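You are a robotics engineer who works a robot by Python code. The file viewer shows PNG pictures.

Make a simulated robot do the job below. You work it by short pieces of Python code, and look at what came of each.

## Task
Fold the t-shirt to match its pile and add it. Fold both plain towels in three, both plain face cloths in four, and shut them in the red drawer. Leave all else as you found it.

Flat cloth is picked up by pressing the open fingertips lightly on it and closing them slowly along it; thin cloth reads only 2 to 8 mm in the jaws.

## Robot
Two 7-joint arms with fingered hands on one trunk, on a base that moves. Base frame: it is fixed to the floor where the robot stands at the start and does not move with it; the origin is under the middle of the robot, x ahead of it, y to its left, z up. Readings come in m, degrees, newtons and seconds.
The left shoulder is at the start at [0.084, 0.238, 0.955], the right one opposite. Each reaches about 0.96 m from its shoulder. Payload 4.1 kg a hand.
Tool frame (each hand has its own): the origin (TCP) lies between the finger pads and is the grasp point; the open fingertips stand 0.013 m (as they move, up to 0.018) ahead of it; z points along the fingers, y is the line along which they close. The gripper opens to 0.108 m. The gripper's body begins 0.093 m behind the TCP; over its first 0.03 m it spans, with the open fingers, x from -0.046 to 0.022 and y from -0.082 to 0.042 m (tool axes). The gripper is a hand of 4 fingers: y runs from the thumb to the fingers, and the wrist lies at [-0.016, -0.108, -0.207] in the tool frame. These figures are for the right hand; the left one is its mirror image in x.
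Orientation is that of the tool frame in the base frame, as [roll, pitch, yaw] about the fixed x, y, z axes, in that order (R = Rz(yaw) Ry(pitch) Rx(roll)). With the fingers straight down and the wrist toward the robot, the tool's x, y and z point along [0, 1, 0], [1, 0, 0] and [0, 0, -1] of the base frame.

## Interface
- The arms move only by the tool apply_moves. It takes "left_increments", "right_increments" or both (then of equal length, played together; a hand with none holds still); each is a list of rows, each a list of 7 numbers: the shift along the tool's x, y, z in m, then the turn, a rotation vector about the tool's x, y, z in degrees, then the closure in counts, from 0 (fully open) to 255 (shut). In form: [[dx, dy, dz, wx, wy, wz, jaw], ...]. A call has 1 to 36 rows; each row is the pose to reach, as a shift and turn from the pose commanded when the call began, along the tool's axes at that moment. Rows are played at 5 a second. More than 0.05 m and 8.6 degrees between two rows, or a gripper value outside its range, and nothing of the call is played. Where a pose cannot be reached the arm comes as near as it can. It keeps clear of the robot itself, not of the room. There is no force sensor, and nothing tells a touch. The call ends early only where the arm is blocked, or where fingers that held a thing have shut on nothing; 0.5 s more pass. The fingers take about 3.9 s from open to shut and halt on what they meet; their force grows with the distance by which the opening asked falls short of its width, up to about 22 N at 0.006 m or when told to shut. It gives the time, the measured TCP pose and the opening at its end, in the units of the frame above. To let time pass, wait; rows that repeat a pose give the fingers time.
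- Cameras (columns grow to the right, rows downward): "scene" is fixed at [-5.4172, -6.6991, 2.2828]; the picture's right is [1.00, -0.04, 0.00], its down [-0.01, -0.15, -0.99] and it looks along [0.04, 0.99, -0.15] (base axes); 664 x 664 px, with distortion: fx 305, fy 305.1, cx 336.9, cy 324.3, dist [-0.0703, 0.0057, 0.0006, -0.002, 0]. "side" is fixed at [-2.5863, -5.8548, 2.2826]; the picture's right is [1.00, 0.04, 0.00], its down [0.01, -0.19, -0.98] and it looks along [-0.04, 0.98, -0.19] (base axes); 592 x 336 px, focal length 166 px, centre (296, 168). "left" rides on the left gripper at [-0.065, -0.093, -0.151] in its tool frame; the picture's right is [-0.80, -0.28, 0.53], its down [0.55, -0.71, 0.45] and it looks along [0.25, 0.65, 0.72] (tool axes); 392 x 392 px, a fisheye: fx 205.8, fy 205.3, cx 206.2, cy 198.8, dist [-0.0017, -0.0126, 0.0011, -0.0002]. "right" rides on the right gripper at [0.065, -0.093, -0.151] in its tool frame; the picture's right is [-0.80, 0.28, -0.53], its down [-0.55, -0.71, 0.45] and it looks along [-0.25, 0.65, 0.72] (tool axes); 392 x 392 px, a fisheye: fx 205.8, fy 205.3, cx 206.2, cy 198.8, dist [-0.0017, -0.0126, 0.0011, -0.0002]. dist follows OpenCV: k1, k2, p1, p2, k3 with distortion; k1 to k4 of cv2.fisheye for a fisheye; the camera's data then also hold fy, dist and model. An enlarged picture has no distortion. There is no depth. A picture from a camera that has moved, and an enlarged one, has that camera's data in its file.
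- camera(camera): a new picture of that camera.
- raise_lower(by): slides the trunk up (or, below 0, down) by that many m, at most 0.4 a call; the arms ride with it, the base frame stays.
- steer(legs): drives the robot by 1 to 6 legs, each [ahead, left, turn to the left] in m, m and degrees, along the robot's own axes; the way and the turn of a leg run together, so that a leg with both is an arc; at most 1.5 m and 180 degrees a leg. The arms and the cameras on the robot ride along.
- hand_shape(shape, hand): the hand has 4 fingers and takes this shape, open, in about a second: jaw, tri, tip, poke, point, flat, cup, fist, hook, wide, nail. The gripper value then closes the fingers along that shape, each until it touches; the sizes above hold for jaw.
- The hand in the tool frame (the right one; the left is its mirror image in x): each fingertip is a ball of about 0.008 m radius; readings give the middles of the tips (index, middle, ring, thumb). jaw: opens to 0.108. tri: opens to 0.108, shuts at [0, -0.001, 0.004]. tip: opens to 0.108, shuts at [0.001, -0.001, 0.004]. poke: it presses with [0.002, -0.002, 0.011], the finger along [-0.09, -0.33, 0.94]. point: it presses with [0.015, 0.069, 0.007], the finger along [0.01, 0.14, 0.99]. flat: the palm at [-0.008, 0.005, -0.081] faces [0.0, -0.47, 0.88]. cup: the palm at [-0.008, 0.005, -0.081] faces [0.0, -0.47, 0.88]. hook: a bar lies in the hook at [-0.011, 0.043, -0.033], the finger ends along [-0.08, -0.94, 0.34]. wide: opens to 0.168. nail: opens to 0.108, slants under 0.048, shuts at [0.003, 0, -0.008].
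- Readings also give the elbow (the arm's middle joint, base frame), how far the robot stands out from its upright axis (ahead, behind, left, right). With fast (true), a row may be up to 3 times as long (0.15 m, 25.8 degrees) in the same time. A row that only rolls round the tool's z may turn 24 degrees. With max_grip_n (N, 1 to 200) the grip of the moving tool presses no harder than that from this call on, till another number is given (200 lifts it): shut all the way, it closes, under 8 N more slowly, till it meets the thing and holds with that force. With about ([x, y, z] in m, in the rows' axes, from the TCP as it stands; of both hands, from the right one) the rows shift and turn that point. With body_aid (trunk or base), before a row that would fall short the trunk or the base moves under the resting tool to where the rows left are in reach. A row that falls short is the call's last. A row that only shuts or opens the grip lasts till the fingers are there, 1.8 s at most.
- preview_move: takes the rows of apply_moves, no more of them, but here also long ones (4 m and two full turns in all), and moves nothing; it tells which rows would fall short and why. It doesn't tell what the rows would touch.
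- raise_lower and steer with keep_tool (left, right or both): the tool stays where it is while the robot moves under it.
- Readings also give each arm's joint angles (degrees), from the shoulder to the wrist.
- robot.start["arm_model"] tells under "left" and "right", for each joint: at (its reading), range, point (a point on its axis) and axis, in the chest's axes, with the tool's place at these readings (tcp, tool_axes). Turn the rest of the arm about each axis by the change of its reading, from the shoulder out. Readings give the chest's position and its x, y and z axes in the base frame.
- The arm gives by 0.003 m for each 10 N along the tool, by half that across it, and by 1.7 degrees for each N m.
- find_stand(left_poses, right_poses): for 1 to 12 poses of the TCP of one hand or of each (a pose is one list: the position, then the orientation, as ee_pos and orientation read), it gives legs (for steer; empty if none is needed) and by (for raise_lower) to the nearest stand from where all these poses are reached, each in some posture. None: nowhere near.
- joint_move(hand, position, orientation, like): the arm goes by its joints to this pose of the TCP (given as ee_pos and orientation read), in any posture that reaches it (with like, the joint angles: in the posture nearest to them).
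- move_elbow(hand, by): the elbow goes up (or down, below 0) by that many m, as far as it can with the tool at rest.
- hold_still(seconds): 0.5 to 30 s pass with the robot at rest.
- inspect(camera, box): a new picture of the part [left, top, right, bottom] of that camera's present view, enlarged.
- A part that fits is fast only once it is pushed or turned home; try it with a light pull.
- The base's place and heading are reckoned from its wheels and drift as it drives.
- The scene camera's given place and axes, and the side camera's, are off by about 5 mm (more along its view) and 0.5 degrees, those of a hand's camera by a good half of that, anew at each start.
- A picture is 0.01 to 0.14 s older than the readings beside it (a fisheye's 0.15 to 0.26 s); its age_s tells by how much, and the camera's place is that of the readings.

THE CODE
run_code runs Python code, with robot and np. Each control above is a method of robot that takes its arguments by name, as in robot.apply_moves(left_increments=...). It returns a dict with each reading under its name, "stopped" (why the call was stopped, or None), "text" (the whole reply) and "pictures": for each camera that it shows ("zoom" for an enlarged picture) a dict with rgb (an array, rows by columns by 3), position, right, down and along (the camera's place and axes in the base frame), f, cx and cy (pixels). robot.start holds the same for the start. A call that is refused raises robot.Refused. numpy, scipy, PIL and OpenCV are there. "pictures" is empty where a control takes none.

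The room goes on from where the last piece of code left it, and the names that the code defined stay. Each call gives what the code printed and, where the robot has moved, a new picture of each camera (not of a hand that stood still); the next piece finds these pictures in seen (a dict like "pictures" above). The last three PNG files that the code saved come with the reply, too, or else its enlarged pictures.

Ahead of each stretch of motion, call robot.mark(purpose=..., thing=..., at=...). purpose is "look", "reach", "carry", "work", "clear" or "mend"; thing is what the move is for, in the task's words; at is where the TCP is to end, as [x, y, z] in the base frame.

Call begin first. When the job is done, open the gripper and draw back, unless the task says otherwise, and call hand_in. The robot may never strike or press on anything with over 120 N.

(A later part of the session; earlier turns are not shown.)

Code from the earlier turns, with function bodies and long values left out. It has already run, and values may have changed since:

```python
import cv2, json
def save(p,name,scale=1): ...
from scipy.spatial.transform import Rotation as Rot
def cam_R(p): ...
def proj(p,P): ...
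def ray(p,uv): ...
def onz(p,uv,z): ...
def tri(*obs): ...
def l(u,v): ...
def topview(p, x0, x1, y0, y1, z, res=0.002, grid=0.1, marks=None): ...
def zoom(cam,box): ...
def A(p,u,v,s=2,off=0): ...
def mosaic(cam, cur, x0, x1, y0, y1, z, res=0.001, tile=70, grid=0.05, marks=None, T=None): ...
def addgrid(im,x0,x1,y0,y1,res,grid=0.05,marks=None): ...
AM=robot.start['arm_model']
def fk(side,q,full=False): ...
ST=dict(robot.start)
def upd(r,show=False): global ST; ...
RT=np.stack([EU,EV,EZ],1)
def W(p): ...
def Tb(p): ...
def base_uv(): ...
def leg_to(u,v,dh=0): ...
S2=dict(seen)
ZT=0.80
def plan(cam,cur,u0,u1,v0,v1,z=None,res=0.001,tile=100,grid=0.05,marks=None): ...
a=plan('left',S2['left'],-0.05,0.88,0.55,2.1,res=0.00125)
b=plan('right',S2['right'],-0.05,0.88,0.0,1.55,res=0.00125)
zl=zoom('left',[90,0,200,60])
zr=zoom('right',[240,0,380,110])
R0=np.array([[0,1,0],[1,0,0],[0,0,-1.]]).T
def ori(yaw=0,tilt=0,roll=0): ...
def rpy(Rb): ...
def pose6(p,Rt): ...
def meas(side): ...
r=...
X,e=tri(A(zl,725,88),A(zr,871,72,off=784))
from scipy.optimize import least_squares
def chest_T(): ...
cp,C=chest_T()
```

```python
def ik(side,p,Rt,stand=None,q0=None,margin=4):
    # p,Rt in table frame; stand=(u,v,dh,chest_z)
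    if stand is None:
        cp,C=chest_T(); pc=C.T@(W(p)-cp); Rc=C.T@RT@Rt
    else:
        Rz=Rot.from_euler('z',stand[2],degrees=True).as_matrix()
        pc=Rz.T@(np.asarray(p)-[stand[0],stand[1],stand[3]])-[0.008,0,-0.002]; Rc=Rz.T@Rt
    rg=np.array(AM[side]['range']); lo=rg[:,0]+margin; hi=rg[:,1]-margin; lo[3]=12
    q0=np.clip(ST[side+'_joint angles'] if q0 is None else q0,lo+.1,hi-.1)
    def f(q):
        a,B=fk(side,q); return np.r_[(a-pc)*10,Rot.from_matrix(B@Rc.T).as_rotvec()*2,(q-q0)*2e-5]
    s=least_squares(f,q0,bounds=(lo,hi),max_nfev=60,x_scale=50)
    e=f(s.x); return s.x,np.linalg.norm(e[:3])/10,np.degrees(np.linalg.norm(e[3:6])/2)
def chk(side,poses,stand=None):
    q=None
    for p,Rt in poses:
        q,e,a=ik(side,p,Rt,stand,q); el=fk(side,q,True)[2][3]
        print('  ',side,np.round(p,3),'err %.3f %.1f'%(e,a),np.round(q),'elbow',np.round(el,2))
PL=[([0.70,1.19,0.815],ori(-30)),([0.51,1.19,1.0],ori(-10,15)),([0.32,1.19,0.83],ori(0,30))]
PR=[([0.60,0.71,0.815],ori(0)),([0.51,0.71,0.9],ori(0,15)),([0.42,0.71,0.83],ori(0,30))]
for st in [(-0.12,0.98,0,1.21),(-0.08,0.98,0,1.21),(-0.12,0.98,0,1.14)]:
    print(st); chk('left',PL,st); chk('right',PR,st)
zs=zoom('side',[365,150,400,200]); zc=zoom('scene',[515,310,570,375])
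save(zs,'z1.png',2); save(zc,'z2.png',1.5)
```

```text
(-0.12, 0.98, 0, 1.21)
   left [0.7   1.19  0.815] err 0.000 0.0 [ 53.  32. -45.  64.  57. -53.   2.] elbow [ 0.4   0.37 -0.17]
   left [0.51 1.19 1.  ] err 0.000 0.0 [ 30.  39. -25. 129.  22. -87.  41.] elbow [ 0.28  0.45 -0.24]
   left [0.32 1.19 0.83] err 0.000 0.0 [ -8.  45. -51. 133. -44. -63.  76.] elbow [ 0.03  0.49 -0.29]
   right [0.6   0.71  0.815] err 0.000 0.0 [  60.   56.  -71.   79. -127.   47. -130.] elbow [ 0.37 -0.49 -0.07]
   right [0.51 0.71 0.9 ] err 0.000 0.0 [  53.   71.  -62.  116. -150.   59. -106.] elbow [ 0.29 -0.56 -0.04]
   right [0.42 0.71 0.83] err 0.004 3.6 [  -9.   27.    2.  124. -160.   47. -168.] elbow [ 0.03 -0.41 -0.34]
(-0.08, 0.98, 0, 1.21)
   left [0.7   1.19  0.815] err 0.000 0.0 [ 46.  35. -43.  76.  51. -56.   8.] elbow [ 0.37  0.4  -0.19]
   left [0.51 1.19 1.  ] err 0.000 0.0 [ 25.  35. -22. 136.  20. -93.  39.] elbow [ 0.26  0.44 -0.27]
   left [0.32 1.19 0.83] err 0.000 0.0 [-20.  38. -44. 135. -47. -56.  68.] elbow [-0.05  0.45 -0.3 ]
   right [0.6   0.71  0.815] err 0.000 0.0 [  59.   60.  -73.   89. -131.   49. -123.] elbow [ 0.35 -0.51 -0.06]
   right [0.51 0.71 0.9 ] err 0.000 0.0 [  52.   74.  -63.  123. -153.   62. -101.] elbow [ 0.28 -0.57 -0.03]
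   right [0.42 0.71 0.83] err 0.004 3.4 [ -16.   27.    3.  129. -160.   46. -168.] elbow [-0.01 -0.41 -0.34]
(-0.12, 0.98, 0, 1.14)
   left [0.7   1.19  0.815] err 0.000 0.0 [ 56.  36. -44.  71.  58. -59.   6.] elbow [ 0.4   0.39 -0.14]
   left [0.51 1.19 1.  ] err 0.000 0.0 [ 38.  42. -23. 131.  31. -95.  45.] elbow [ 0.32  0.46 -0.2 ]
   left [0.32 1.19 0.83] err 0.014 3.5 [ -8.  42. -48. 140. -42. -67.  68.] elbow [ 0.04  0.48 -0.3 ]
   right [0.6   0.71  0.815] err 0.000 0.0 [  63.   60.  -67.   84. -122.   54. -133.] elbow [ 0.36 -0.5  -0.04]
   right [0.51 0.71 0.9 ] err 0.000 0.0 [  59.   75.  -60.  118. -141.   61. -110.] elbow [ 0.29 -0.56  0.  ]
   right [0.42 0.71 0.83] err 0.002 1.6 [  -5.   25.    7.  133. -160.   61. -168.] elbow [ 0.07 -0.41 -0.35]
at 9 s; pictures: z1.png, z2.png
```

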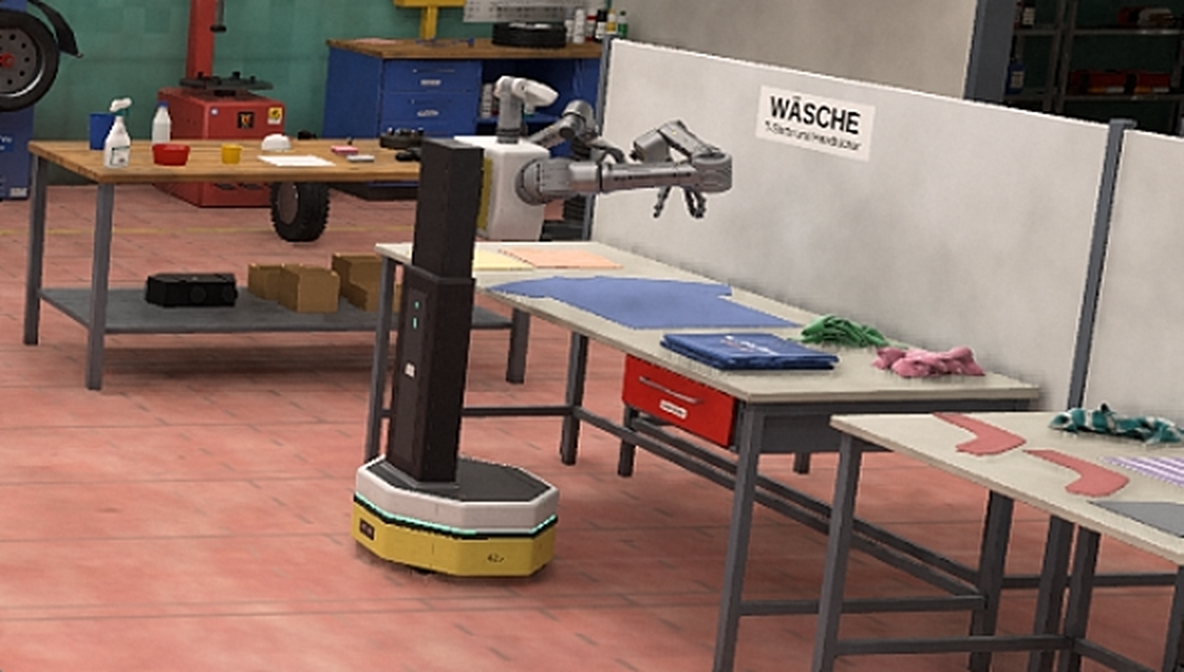

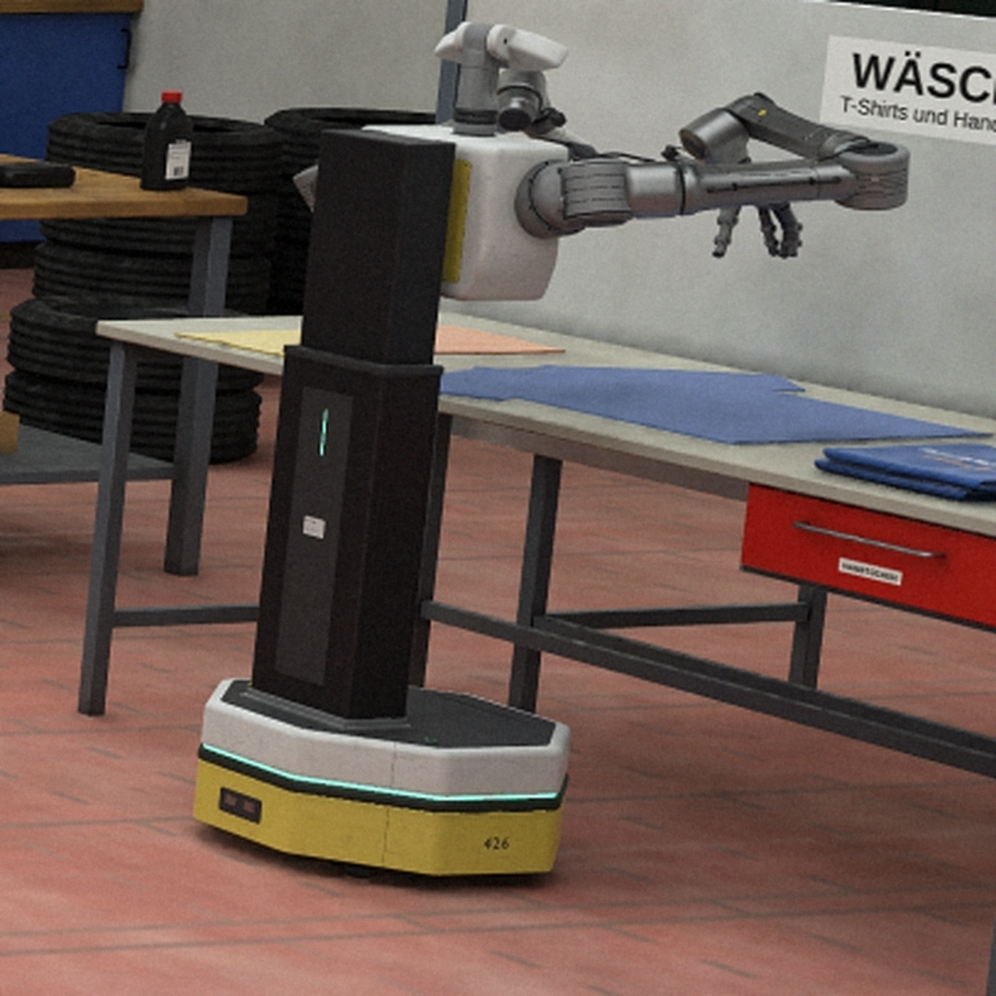

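```python
from scipy.interpolate import PchipInterpolator, CubicSpline
from scipy.spatial.transform import Slerp
CMD={}; JAW={'left':0,'right':0}
def sync(sides=('left','right')):
    for s in sides: CMD[s]=meas(s)
sync()
def rows_for(side,traj):
    p0,Rc=CMD[side]; rows=[]
    for p,Rt,j in traj:
        d=Rc.T@(np.asarray(p)-p0); w=Rot.from_matrix(Rc.T@Rt).as_rotvec(degrees=True)
        rows.append([float(x) for x in np.r_[d,w]]+[int(round(np.clip(j,0,255)))])
    return rows
def curve(side,wps,start=None):
    # wps: list of (p,R,jaw) ; None keeps the previous value. returns dense path and its 'row cost'
    p,Rt=CMD[side] if start is None else start[:2]; j=JAW[side] if start is None else start[2]
    P=[np.array(p)];Rs=[Rt];J=[j]
    for w in wps:
        w=list(w)+[None]*(3-len(w))
        P.append(P[-1] if w[0] is None else np.array(w[0],float)); Rs.append(Rs[-1] if w[1] is None else w[1]); J.append(J[-1] if w[2] is None else w[2])
    return np.array(P),Rs,np.array(J,float)
def make(left=None,right=None,v=0.04,w=7.0,n=None,jr=14,start=None,ease=True):
    C={s:curve(s,x,None if start is None else start[s]) for s,x in (('left',left),('right',right)) if x is not None}
    K=len(next(iter(C.values()))[0]); seg=np.full(K-1,1e-3)
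    for P,Rs,J in C.values():
        assert len(P)==K
        for i in range(K-1):
            seg[i]=max(seg[i],np.linalg.norm(P[i+1]-P[i])/v,np.degrees(Rot.from_matrix(Rs[i].T@Rs[i+1]).magnitude())/w,abs(J[i+1]-J[i])/jr)
    t=np.r_[0,np.cumsum(seg)]; N=n or max(1,int(np.ceil(t[-1]*(1.2 if ease else 1))))
    while True:
        s=np.arange(1,N+1)/N
        if ease:
            a=min(0.5,max(2.0/N,0.15)); g=np.linspace(0,1,1001); sp=np.minimum(1,np.minimum(g,1-g)/a+0.15); cs=np.r_[0,np.cumsum((sp[1:]+sp[:-1])/2)]; s=np.interp(s,g,cs/cs[-1])
        tt=np.clip(s*t[-1],0,t[-1]); out={}; ok=True
        for side,(P,Rs,J) in C.items():
            pp=PchipInterpolator(t,P)(tt); rr=Slerp(t,Rot.from_matrix(np.array(Rs)))(tt).as_matrix(); jj=np.interp(tt,t,J)
            out[side]=list(zip(pp,rr,jj))
            allp=np.vstack([P[0],pp]); allr=Rot.from_matrix(np.concatenate([[Rs[0]],rr]))
            if np.linalg.norm(np.diff(allp,axis=0),axis=1).max()>0.048 or np.degrees((allr[:-1].inv()*allr[1:]).magnitude()).max()>8.2: ok=False
        if ok: return out
        N+=1
def cat(*trs):
    return {s:sum([t[s] for t in trs],[]) for s in trs[0]}
def endof(tr): return {s:x[-1] for s,x in tr.items()}
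def preview(tr,verbose=True):
    N=len(next(iter(tr.values()))); idx=np.unique(np.round(np.linspace(0,N-1,min(N,36))).astype(int))
    r=robot.preview_move(**{s+'_increments':rows_for(s,[x[i] for i in idx]) for s,x in tr.items()})
    if verbose: print(N,'rows;',r['text'][:900])
    return r
def play(tr,**kw):
    N=len(next(iter(tr.values()))); nch=int(np.ceil(N/36)); b=np.round(np.linspace(0,N,nch+1)).astype(int)
    for i0,i1 in zip(b[:-1],b[1:]):
        r=upd(robot.apply_moves(**{s+'_increments':rows_for(s,x[i0:i1]) for s,x in tr.items()},**kw))
        bad=bool(r.get('stopped'))
        for s,x in tr.items():
            CMD[s]=(np.array(x[i1-1][0]),x[i1-1][1]); JAW[s]=x[i1-1][2]
            m=meas(s); e=np.linalg.norm(m[0]-CMD[s][0])
            if bad or e>0.02: print('!! off',s,e); bad=True
        if bad:
            print(r['text']); sync(tr.keys()); break
    status(); return r
def status():
    for s in ('left','right'):
        m=meas(s); print(s,'t=%.0f'%ST['time'],m[0],'err',np.round(m[0]-CMD[s][0],4),'%.1fdeg'%np.degrees(Rot.from_matrix(m[1].T@CMD[s][1]).magnitude()),'gap',ST[s+'_finger_gap'],'q',np.round(ST[s+'_joint angles']),'elb',np.round(Tb(ST[s+'_elbow']),2))
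def tips(s):
    p,Rt=meas(s); return np.array(ST[s+'_fingertips'])@Rt.T+p
tr=make(left=[([0.66,1.2,0.92],ori(-30))]+PL,right=[([0.58,0.72,0.92],ori(0))]+PR)
preview(tr)
chk('left',PL); chk('right',PR)
```

```text
33 rows; every row is in reach
left fingertips at the last pose, as now bent (base frame): [[0.885, 1.062, 0.858], [0.884, 1.081, 0.858], [0.88, 1.099, 0.862], [0.777, 1.067, 0.798]]
right fingertips at the last pose, as now bent (base frame): [[1.031, 0.613, 0.858], [1.034, 0.594, 0.858], [1.034, 0.576, 0.862], [0.927, 0.586, 0.798]]
   left [0.7   1.19  0.815] err 0.000 0.0 [ 70.  19. -54.  23.  79. -44. -20.] elbow [ 0.45  0.25 -0.1 ]
   left [0.51 1.19 1.  ] err 0.000 0.0 [ 50.  56. -53. 119.  27. -70.  66.] elbow [ 0.34  0.5  -0.11]
   left [0.32 1.19 0.83] err 0.000 0.0 [ 18.  51. -71. 127. -37. -78.  93.] elbow [ 0.19  0.51 -0.24]
   right [0.6   0.71  0.815] err 0.000 0.0 [  60.   46.  -63.   56. -116.   43. -155.] elbow [ 0.39 -0.44 -0.09]
   right [0.51 0.71 0.9 ] err 0.000 0.0 [  53.   66.  -58.   98. -143.   49. -122.] elbow [ 0.31 -0.54 -0.06]
   right [0.42 0.71 0.83] err 0.001 0.6 [   1.   29.    0.  112. -160.   45. -168.] elbow [ 0.11 -0.43 -0.33]
at 9 s; pictures: scene, side
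```

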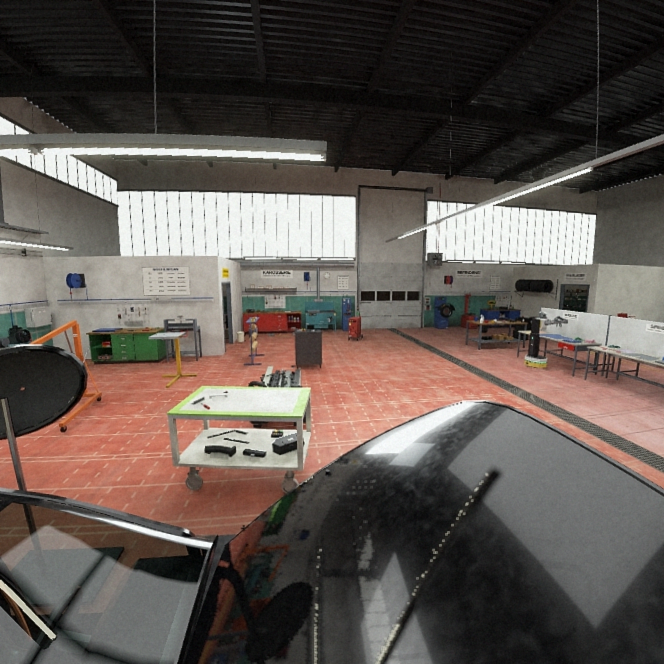

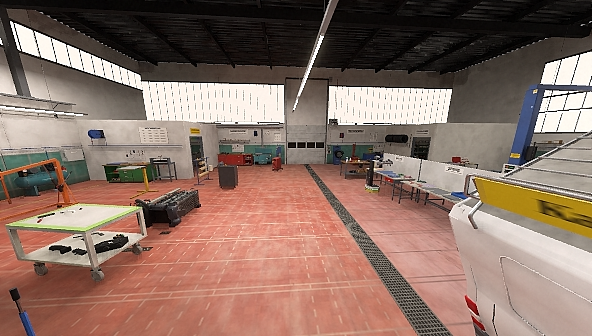

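```python
pt=[0.47,0.76,1.02]
q,e,a=ik('right',pt,ori(0),q0=np.array([45,55,-35,115,45,-85,50.])); print(q,e,a)
qa=np.array(ST['right_joint angles']); cp,C=chest_T()
for s in np.linspace(0,1,7):
    p,R_,pts,_=fk('right',qa+(q-qa)*s,True); print(np.round(Tb(cp+C@p),2),np.round(Tb(cp+C@pts[3]),2))
robot.mark(purpose='reach',thing='t-shirt',at=[float(x) for x in W([0.60,0.715,0.82])])
P=pose6(pt,ori(0))
r=upd(robot.joint_move(hand='right',position=P[:3],orientation=P[3:],like=[float(x) for x in q]),True)
sync(); status()
```

```text
[ 47.9328  51.7897 -36.6374 117.6366  44.3255 -90.6612  55.5031] 7.782675249032145e-09 3.998318600577269e-06
[0.37 0.95 1.09] [0.24 0.61 1.28]
[0.27 1.08 1.14] [0.23 0.59 1.24]
[0.26 1.12 1.3 ] [0.22 0.57 1.21]
[0.37 1.05 1.41] [0.21 0.56 1.17]
[0.51 0.93 1.35] [0.19 0.55 1.14]
[0.55 0.82 1.19] [0.17 0.53 1.11]
[0.47 0.76 1.02] [0.14 0.52 1.09]
time: 13.8
left_ee_pos: [0.8947, 1.2375, 1.1247]
left_orientation: [-179.8, 0.1, 93.8]
left_finger_gap: 0.1076
left_shape: jaw
left_fingertips: [[-0.0089, 0.061, 0.0041], [0.0097, 0.0614, 0.0037], [0.0282, 0.0612, 0.0], [0.0072, -0.0611, 0.0027]]
left_joint angles: [38.8, 66.1, -9.7, 130.3, 63.2, -100.9, 50.9]
left_elbow: [0.576, 1.427, 1.127]
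right_ee_pos: [1.0229, 0.654, 1.02]
right_orientation: [180.0, 0.2, 95.9]
right_finger_gap: 0.1079
right_shape: jaw
right_fingertips: [[0.0093, 0.0606, 0.0036], [-0.0101, 0.0619, 0.0038], [-0.0279, 0.0614, 0.0], [-0.0067, -0.0606, 0.0018]]
right_joint angles: [47.8, 51.8, -36.2, 118.4, 44.2, -91.3, 55.5]
right_elbow: [0.721, 0.382, 1.085]
trunk travel left (down, up): [-0.717, 0.223]
robot x, y, heading: [0.3434, 0.8492, 4.0]
stands out: [0.75, 0.29, 0.65, 0.57]
chest position: [0.3497, 0.8485, 1.2098]
chest axes: [[0.9978, 0.0655, -0.0038], [-0.0655, 0.9979, -0.0004], [0.0038, 0.0007, 1.0]]
left t=14 [0.4016 1.3538 1.1247] err [0. 0. 0.] 0.0deg gap 0.1076 q [  39.   66.  -10.  130.   63. -101.   51.] elb [0.1  1.57 1.13]
right t=14 [0.4701 0.7604 1.02  ] err [0. 0. 0.] 0.0deg gap 0.1079 q [ 48.  52. -36. 118.  44. -91.  56.] elb [0.14 0.52 1.08]
at 14 s; pictures: scene, right, side
```

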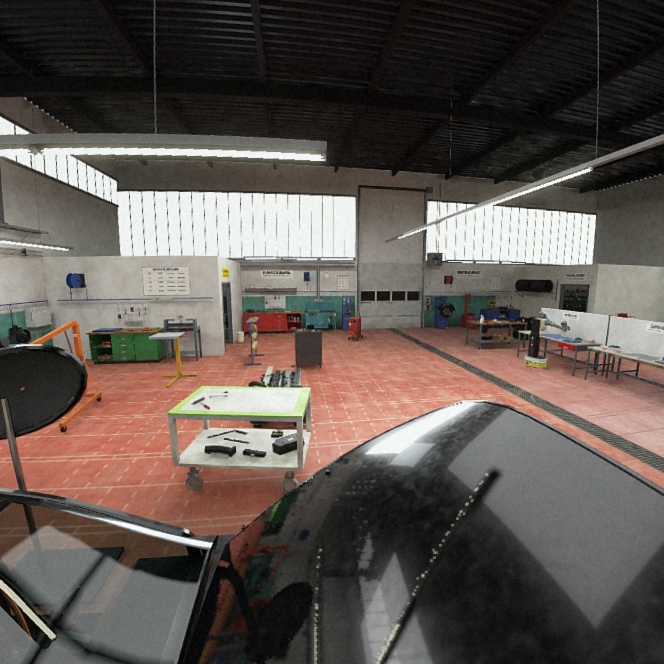

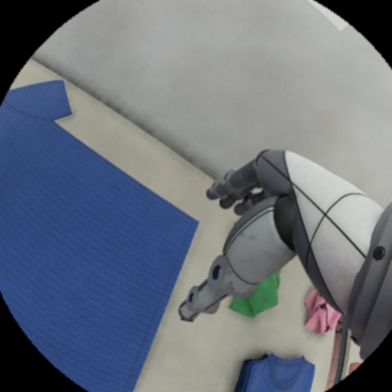

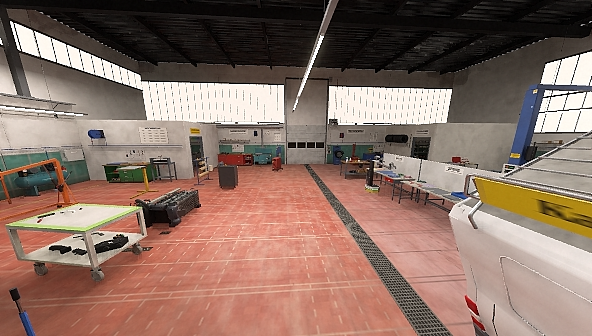

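```python
def zat(cam,cur,pt,half=30):
    u,v=proj(cur,W(pt))[0]; H,Wd=cur['rgb'].shape[:2]
    u=np.clip(u,half,Wd-half); v=np.clip(v,half,H-half)
    return zoom(cam,[u-half,v-half,u+half,v+half])
def cur(cam): return robot.camera(camera=cam)['pictures'][cam]
cR=cur('right'); cL=cur('left')
H1=zat('right',cR,[0.641,0.682,0.8]); H1b=zat('right',cR,[0.64,1.113,0.8]); B1=zat('left',cL,[0.69,1.096,0.8]); A1=zat('left',cL,[0.778,1.24,0.8])
tr=make(left=[([0.64,1.23,0.97],ori(-25),110),([0.695,1.2,0.865],ori(-31),135)],right=[([0.56,0.73,0.94],ori(0),110),([0.60,0.715,0.865],ori(0),135)])
r=play(tr)
print(ST['left_fingertips'],ST['right_fingertips'])
cR=cur('right'); cL=cur('left')
H2=zat('right',cR,[0.641,0.682,0.8]); H2b=zat('right',cR,[0.64,1.113,0.8]); B2=zat('left',cL,[0.69,1.096,0.8]); A2=zat('left',cL,[0.778,1.24,0.8])
save(np.vstack([np.hstack([x['rgb'] for x in (H1,H1b,B1,A1)]),np.hstack([x['rgb'] for x in (H2,H2b,B2,A2)])]),'z1.png')
```

```text
left t=18 [0.6947 1.2    0.8658] err [-0.0003  0.      0.0008] 0.4deg gap 0.0507 q [ 63.  27. -41.  47.  60. -55.  -8.] elb [0.27 1.33 1.09]
right t=18 [0.5996 0.7148 0.8643] err [-0.0004 -0.0002 -0.0007] 0.2deg gap 0.051 q [ 48.  40. -43.  81.  37. -65.  40.] elb [0.17 0.58 1.04]
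[[-0.008, 0.0332, 0.0039], [0.0105, 0.0338, 0.0037], [0.0265, 0.0339, 0.001], [0.0028, -0.0341, 0.0035]] [[0.0078, 0.033, 0.0038], [-0.0101, 0.034, 0.0038], [-0.0267, 0.0346, 0.0002], [-0.003, -0.0328, 0.0027]]
at 18 s; pictures: scene, right, left, side, z1.png
```

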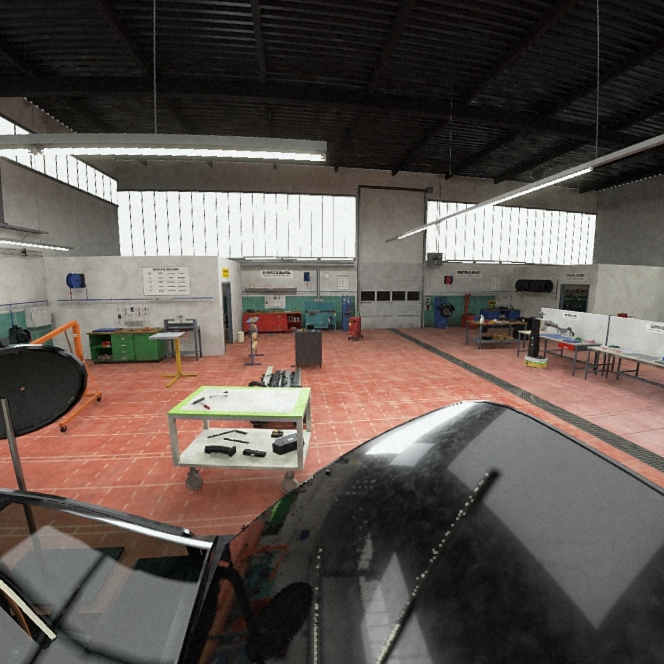

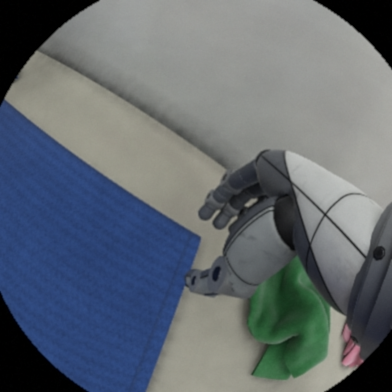

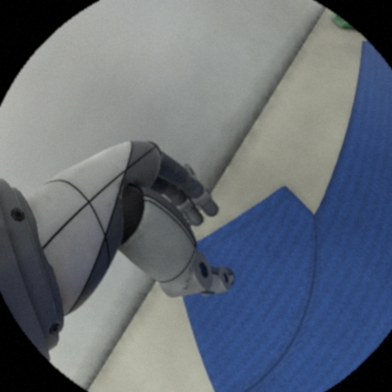

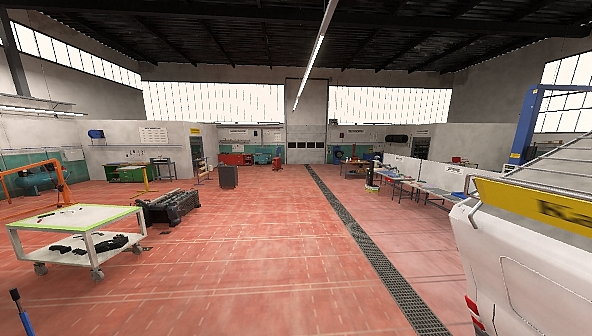

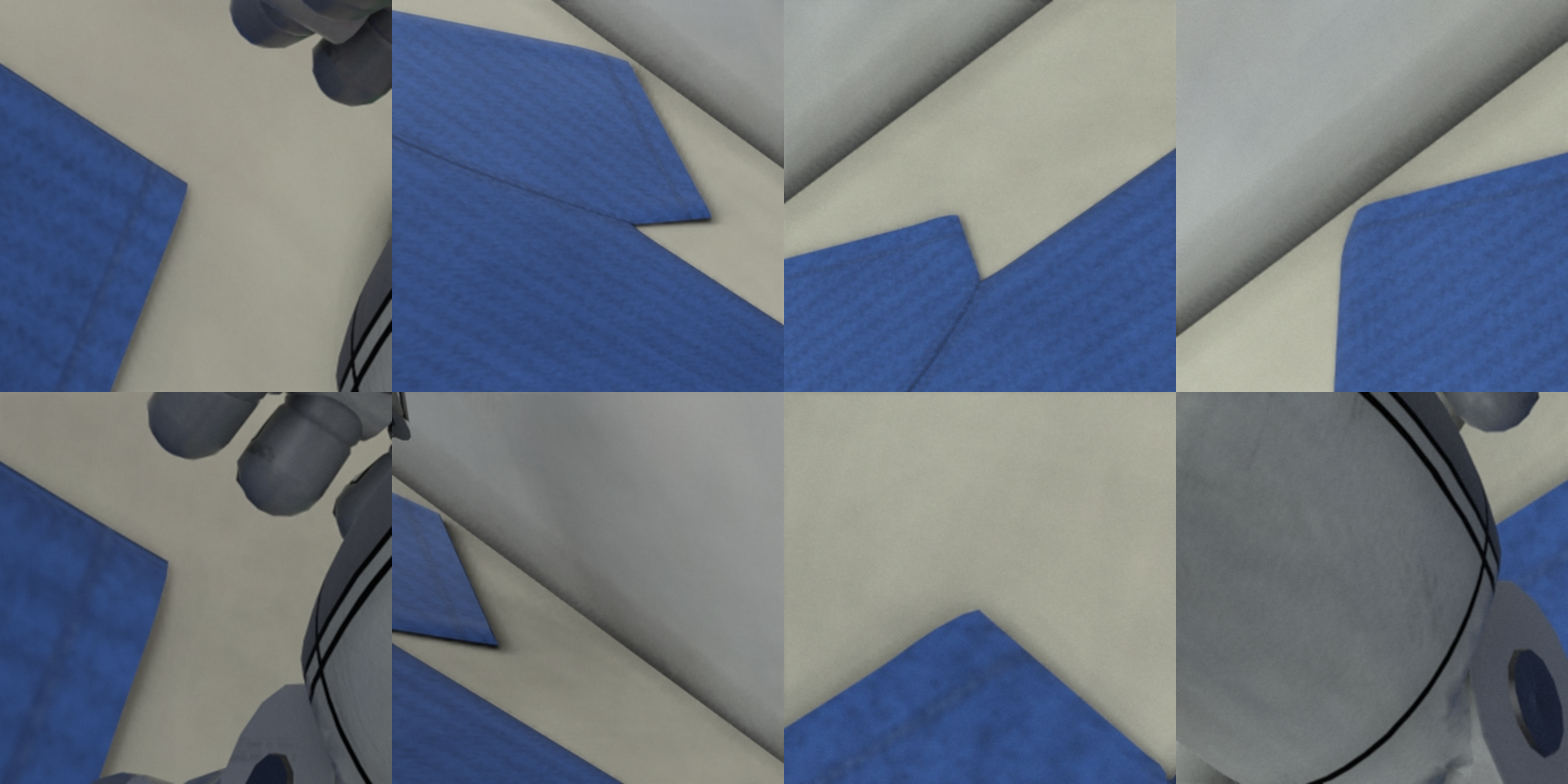

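```python
oB=[(H1b,(319,218)),(H2b,(105,253)),(B1,(175,216)),(B2,(195,218))]
for ix in [(0,1,2,3),(2,3),(0,1),(1,3),(0,3),(1,2)]:
    X,e=tri(*[oB[i] for i in ix]); print(ix,Tb(X),e)
X,e=tri((H1,(187,184)),(H2,(168,170))); print(Tb(X),e)
for z in (0.795,0.80,0.805): print(z,Tb(onz(H1,(187,184),z)),Tb(onz(H2,(168,170),z)),Tb(onz(B2,(195,218),z)))
# fingertip check of the camera mounts
out=[]
for s,c in (('right',cR),('left',cL)):
    T_=tips(s); zp=zat(s,c,T_[[0,1,3]].mean(0),half=60); im=cv2.resize(zp['rgb'],None,fx=2,fy=2,interpolation=cv2.INTER_CUBIC)
    for t in T_:
        u,v=proj(zp,W(t))[0]; rad=zp['f']*0.008/np.linalg.norm(W(t)-zp['position'])
        cv2.circle(im,(int(2*u+1),int(2*v+1)),int(2*rad),(255,0,0),1)
    out.append(im)
save(np.hstack(out),'z1.png')
hz=zoom('left',[340,10,392,62]); save(hz,'z2.png')
```

```text
(0, 1, 2, 3) [0.6838 1.0984 0.8053] [0.0014, 0.0015, 0.0017, 0.0016]
(2, 3) [0.6832 1.0987 0.8062] [0.0017, 0.0017]
(0, 1) [0.6845 1.0995 0.8043] [0.0014, 0.0014]
(1, 3) [0.6838 1.0995 0.8035] [0.0003, 0.0003]
(0, 3) [0.6845 1.0995 0.805 ] [0.0011, 0.0011]
(1, 2) [0.6829 1.097  0.8057] [0.0011, 0.0011]
[0.6405 0.6907 0.8018] [0.0005, 0.0005]
0.795 [0.6457 0.6877 0.795 ] [0.6443 0.6885 0.795 ] [0.6882 1.0957 0.795 ]
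0.8 [0.6421 0.6895 0.8   ] [0.6412 0.6905 0.8   ] [0.6858 1.0979 0.8   ]
0.805 [0.6386 0.6914 0.805 ] [0.6381 0.6926 0.805 ] [0.6834 1.1001 0.805 ]
at 18 s; pictures: z1.png, z2.png
```

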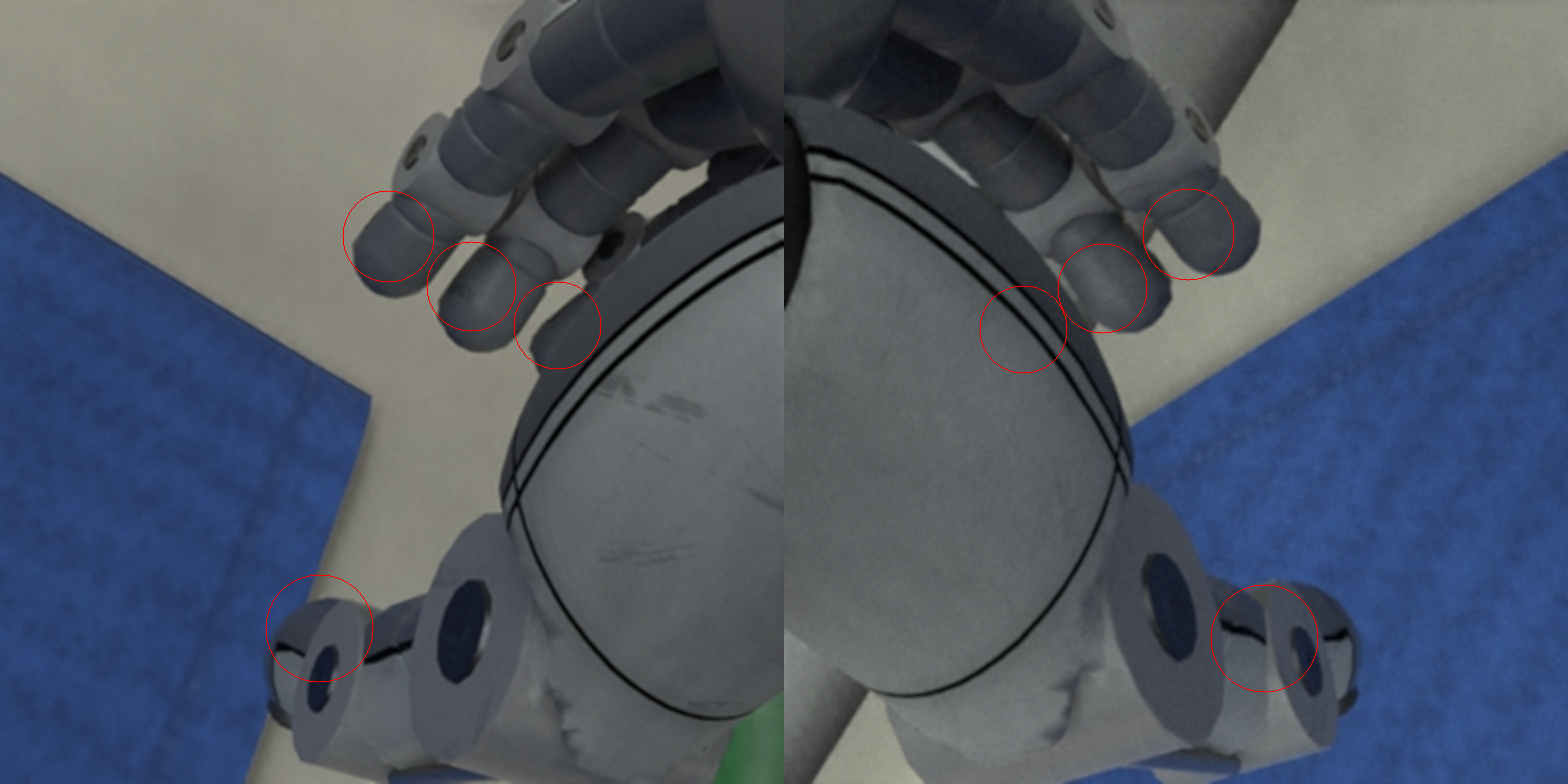

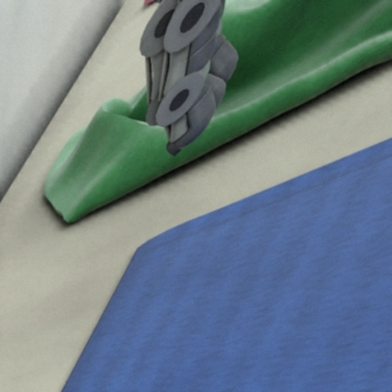

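```python
ZP={}
for s,c in (('right',cR),('left',cL)):
    T_=tips(s); ZP[s]=zat(s,c,T_[[0,1,3]].mean(0),half=60)
def corr(p,x):
    q=dict(p); Rc=cam_R(p); Rn=Rot.from_rotvec(x[:3]).as_matrix()@Rc
    q['right'],q['down'],q['along']=Rn; q['position']=np.asarray(p['position'])+Rc.T@x[3:6]; return q
h=lambda u,v:((u+.5)/2-.5,(v+.5)/2-.5)
known=[('right',ZP['right'],h(396,254),W(tips('right')[0]),3),('right',ZP['right'],h(481,309),W(tips('right')[1]),3),('right',ZP['right'],h(319,652),W(tips('right')[3]),5),
       ('left',ZP['left'],h(433,232),W(tips('left')[0]),3),('left',ZP['left'],h(344,290),W(tips('left')[1]),3),('left',ZP['left'],h(521,635),W(tips('left')[3]),5)]
tracks=[[('right',H1b,(319,218)),('right',H2b,(105,253)),('left',B1,(175,216)),('left',B2,(195,218))],
        [('right',H1,(187,184)),('right',H2,(168,170)),('left',hz,(138,247))],
        [('right',H1b,(244,227)),('left',B1,(197,281)),('left',B2,(388,389))]]
X0=[tri(*[(p,uv) for _,p,uv in t])[0] for t in tracks]
def res(x):
    cx={'right':x[:6],'left':x[6:12]}; r=[]
    for c in cx.values(): r+=list(c[:3]/np.radians(0.3))+list(c[3:]/0.003)
    for s,p,uv,X,sg in known: r+=list((proj(corr(p,cx[s]),X)[0]-uv)/sg)
    for i,t in enumerate(tracks):
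        X=x[12+3*i:15+3*i]
        for s,p,uv in t:
            o,d=ray(corr(p,cx[s]),uv); r+=list(np.cross(X-o,d)/0.001)
    return np.array(r)
s_=least_squares(res,np.r_[np.zeros(12),np.concatenate(X0)],x_scale=0.003)
x=s_.x; print(np.degrees(x[:3]),x[3:6],np.degrees(x[6:9]),x[9:12]); print(Tb(x[12:].reshape(-1,3))); print(np.round(s_.fun,1))
CX={'right':x[:6].copy(),'left':x[6:12].copy()}
def zoom(cam,box):
    p=robot.inspect(camera=cam,box=[int(b) for b in box])['pictures']['zoom']
    return corr(p,CX[cam]) if cam in CX else p
def cur(cam):
    p=robot.camera(camera=cam)['pictures'][cam]
    return corr(p,CX[cam]) if cam in CX else p
save(np.hstack([plan('left',cur('left'),0.55,0.82,1.05,1.35,z=0.803,res=0.0005),plan('right',cur('right'),0.55,0.82,0.6,0.9,z=0.803,res=0.0005)]),'z1.png')
```

```text
[0.0285 0.2898 0.0787] [-0.     -0.0036 -0.0002] [ 0.0236  0.3119 -0.3852] [-0.0033  0.0003  0.0014]
[[0.6859 1.1034 0.8058]
 [0.639  0.696  0.8079]
 [0.6416 1.1226 0.802 ]]
[ 0.1  1.   0.3 -0.  -1.2 -0.1  0.1  1.  -1.3 -1.1  0.1  0.5 -0.2  0.4 -0.6 -0.5  0.5  0.1 -0.4  0.1  0.  -0.5 -0.6  0.4  0.5 -0.4 -0.  -0.9  1.   1.  -0.2
  0.1 -0.2 -0.1 -1.1  0.4 -0.1  0.5 -0.2  0.2  0.1  0.1 -0.4 -0.3  0.4  0.1 -0.9 -0.7 -0.1  0.2 -0.1  0.4  0.9 -0.2]
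at 18 s; pictures: z1.png
```

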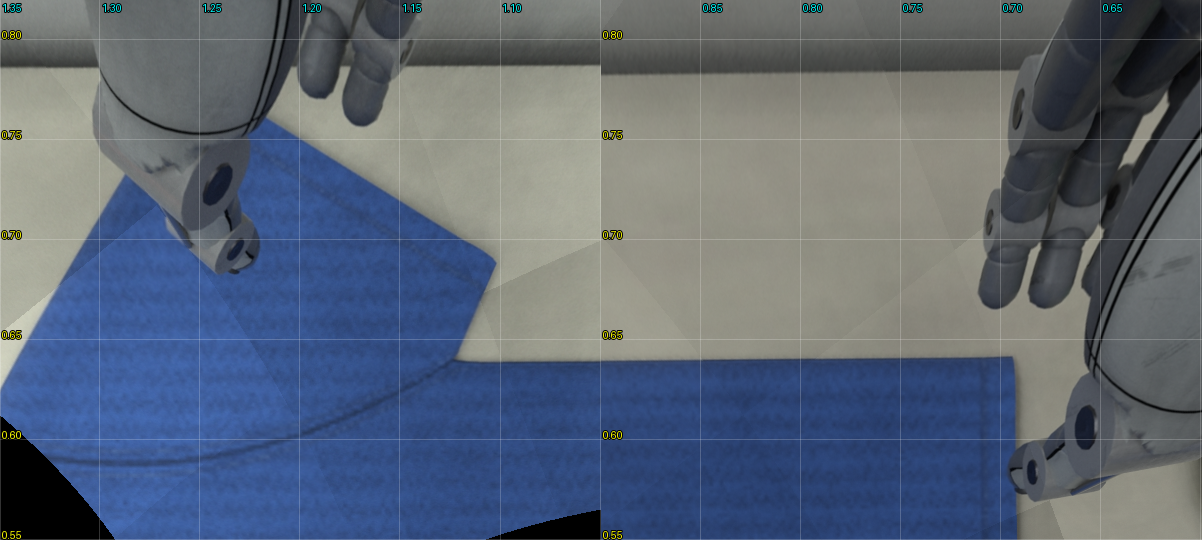

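```python
def tipinfo():
    for s in ('left','right'): print(s,'tips z',tips(s)[:,2]-0.008,'tool',np.array(ST[s+'_fingertips'])[:,1:].ravel())
tr=make(left=[([0.709,1.207,0.835],),([0.710,1.207,0.8145],)],right=[([0.603,0.722,0.835],),([0.603,0.722,0.8145],)],v=0.015)
r=play(tr); tipinfo()
```

```text
left t=20 [0.7098 1.2067 0.8344] err [-0.0002 -0.0003  0.0199] 0.3deg gap 0.0507 q [ 72.  23. -63.  26.  88. -44. -20.] elb [0.28 1.28 1.13]
right t=20 [0.6033 0.7222 0.8206] err [0.0003 0.0002 0.0061] 0.2deg gap 0.051 q [ 46.  37. -44.  76.  35. -60.  40.] elb [0.17 0.6  1.02]
left tips z [0.8225 0.8227 0.8255 0.8229] tool [ 0.0332  0.0039  0.0338  0.0037  0.0339  0.001  -0.0341  0.0035]
right tips z [0.8088 0.8087 0.8122 0.8099] tool [ 0.033   0.0038  0.034   0.0038  0.0346  0.0002 -0.0328  0.0027]
at 19 s; pictures: scene, right, left, side
```

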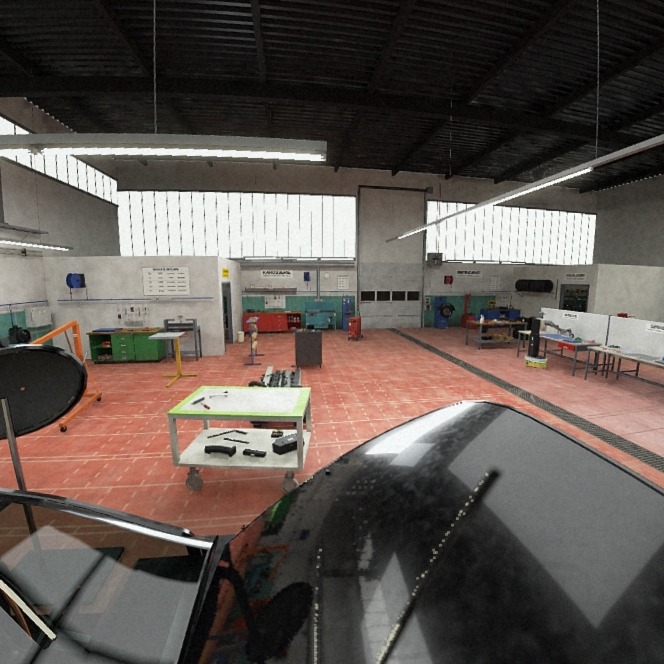

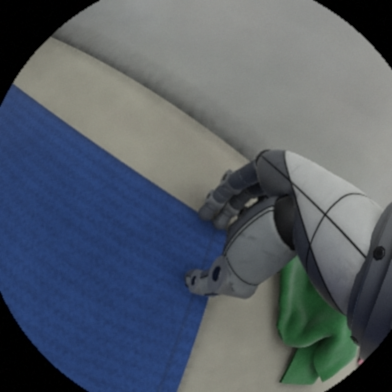

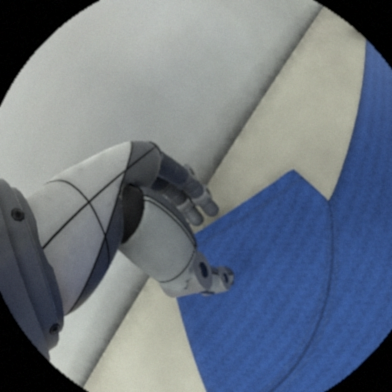

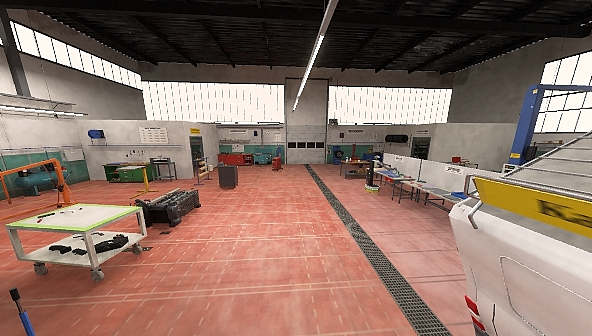

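```python
print(r['text'])
```

```text
time: 19.5
left_ee_pos: [1.2162, 1.1223, 0.8344]
left_orientation: [180.0, -0.2, 64.6]
left_finger_gap: 0.0507
left_shape: jaw
left_fingertips: [[-0.008, 0.0332, 0.0039], [0.0105, 0.0338, 0.0037], [0.0265, 0.0339, 0.001], [0.0028, -0.0341, 0.0035]]
left_joint angles: [71.9, 23.0, -62.6, 26.2, 88.0, -43.6, -20.0]
left_elbow: [0.786, 1.154, 1.126]
left hand out of reach, approached as far as the arm can: row 4 (row 4: the arm is stretched; short by 0.014 m and 0.0 degrees)
right_ee_pos: [1.1592, 0.6295, 0.8206]
right_orientation: [-179.9, -0.2, 95.7]
right_finger_gap: 0.051
right_shape: jaw
right_fingertips: [[0.0078, 0.033, 0.0038], [-0.0101, 0.034, 0.0038], [-0.0267, 0.0346, 0.0002], [-0.003, -0.0328, 0.0027]]
right_joint angles: [46.1, 37.1, -44.4, 75.8, 34.7, -60.2, 39.7]
right_elbow: [0.738, 0.46, 1.021]
left joints allow a turn about the tool's z of: [0.0, 0.0]
right joints allow a turn about the tool's z of: [90.0, -60.0]
trunk travel left (down, up): [-0.717, 0.223]
robot x, y, heading: [0.3434, 0.8492, 4.0]
stands out: [0.96, 0.29, 0.34, 0.5]
chest position: [0.3518, 0.8476, 1.2094]
chest axes: [[0.9978, 0.0656, -0.0054], [-0.0656, 0.9978, 0.0005], [0.0055, -0.0001, 1.0]]
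at 19 s; pictures: none, as the robot has not moved
```

```python
r=upd(robot.raise_lower(by=-0.06,keep_tool='both')); sync(); status()
tr=make(left=[([0.709,1.207,0.8145],ori(-31))],right=[([0.603,0.722,0.8145],ori(0))],v=0.01)
pv=robot.preview_move(**{s+'_increments':rows_for(s,x) for s,x in tr.items()}); print(pv['text'][:200])
if 'every row' in pv['text']:
    r=play(tr); tipinfo()
```

```text
left t=21 [0.707  1.2068 0.8355] err [0. 0. 0.] 0.0deg gap 0.0507 q [ 73.  33. -66.  45.  83. -47.  -5.] elb [0.28 1.34 1.09]
right t=21 [0.6029 0.7219 0.8207] err [0. 0. 0.] 0.0deg gap 0.051 q [ 49.  41. -43.  81.  38. -66.  41.] elb [0.17 0.58 0.99]
every row is in reach
left fingertips at the last pose, as now bent (base frame): [[1.241, 1.101, 0.811], [1.249, 1.117, 0.811], [1.257, 1.132, 0.815], [1.185, 1.139, 0.811]]
right fingertips at the l
left t=22 [0.7093 1.206  0.8145] err [ 0.0003 -0.001   0.    ] 0.5deg gap 0.0507 q [ 72.  30. -65.  39.  85. -45.  -9.] elb [0.28 1.32 1.08]
right t=22 [0.6031 0.7224 0.8147] err [0.0001 0.0004 0.0002] 0.2deg gap 0.0512 q [ 49.  40. -44.  81.  38. -66.  40.] elb [0.17 0.58 0.99]
left tips z [0.8028 0.8029 0.8055 0.8029] tool [ 0.0332  0.0039  0.0338  0.0037  0.0339  0.001  -0.0341  0.0035]
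right tips z [0.8029 0.8028 0.8063 0.804 ] tool [ 0.033   0.0038  0.034   0.0038  0.0346  0.0002 -0.0328  0.0027]
at 22 s; pictures: scene, right, left, side
```

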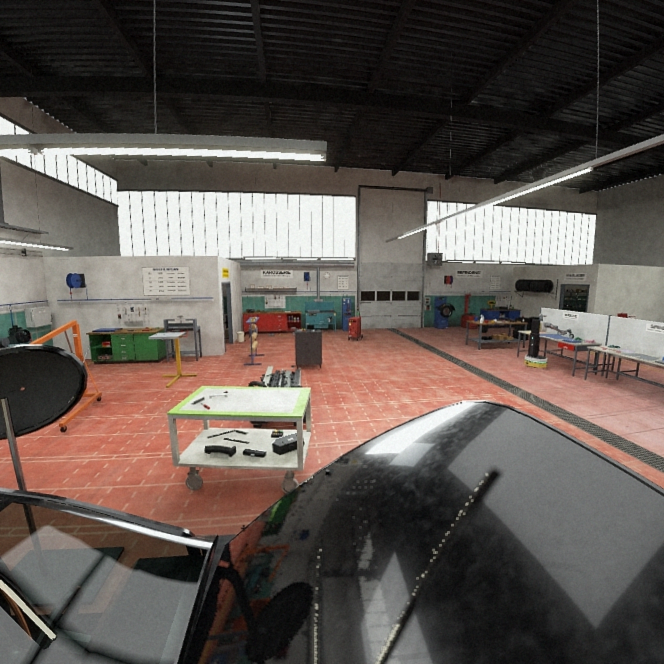

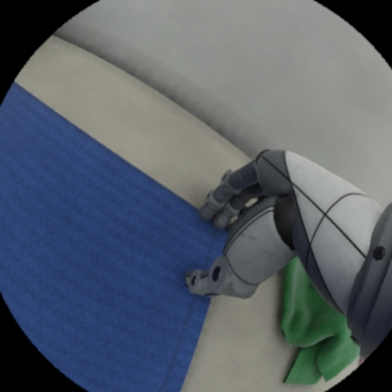

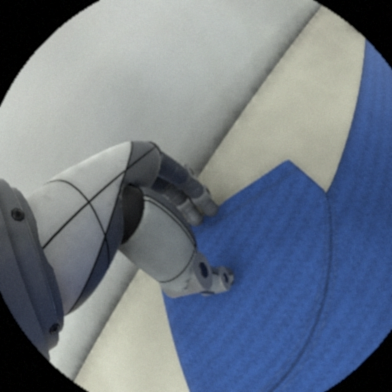

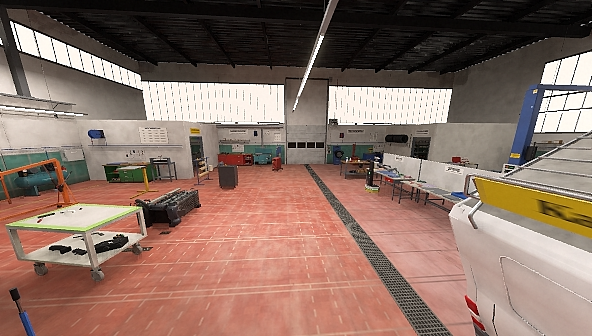

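```python
tr=make(left=[([0.709,1.207,0.8105],)],right=[([0.603,0.722,0.8105],)],n=1)
r=play(tr); tipinfo()
def handzoom(name='z1.png',half=60):
    out=[]
    for s in ('left','right'):
        c=cur(s); out.append(zat(s,c,meas(s)[0],half=half)['rgb'])
    save(np.hstack(out),name,2)
handzoom()
```

```text
left t=23 [0.7092 1.2067 0.8141] err [ 0.0002 -0.0003  0.0036] 0.7deg gap 0.0507 q [ 72.  29. -65.  39.  85. -45. -10.] elb [0.28 1.32 1.08]
right t=23 [0.6031 0.7223 0.8138] err [0.0001 0.0003 0.0033] 0.2deg gap 0.0512 q [ 49.  40. -44.  80.  38. -65.  40.] elb [0.17 0.58 0.98]
left tips z [0.8023 0.8026 0.8053 0.8023] tool [ 0.0331  0.0041  0.0338  0.0037  0.0339  0.001  -0.0341  0.0035]
right tips z [0.802  0.8019 0.8055 0.8031] tool [ 0.033   0.0038  0.0339  0.0039  0.0346  0.0002 -0.0328  0.0027]
at 23 s; pictures: scene, side, z1.png
```

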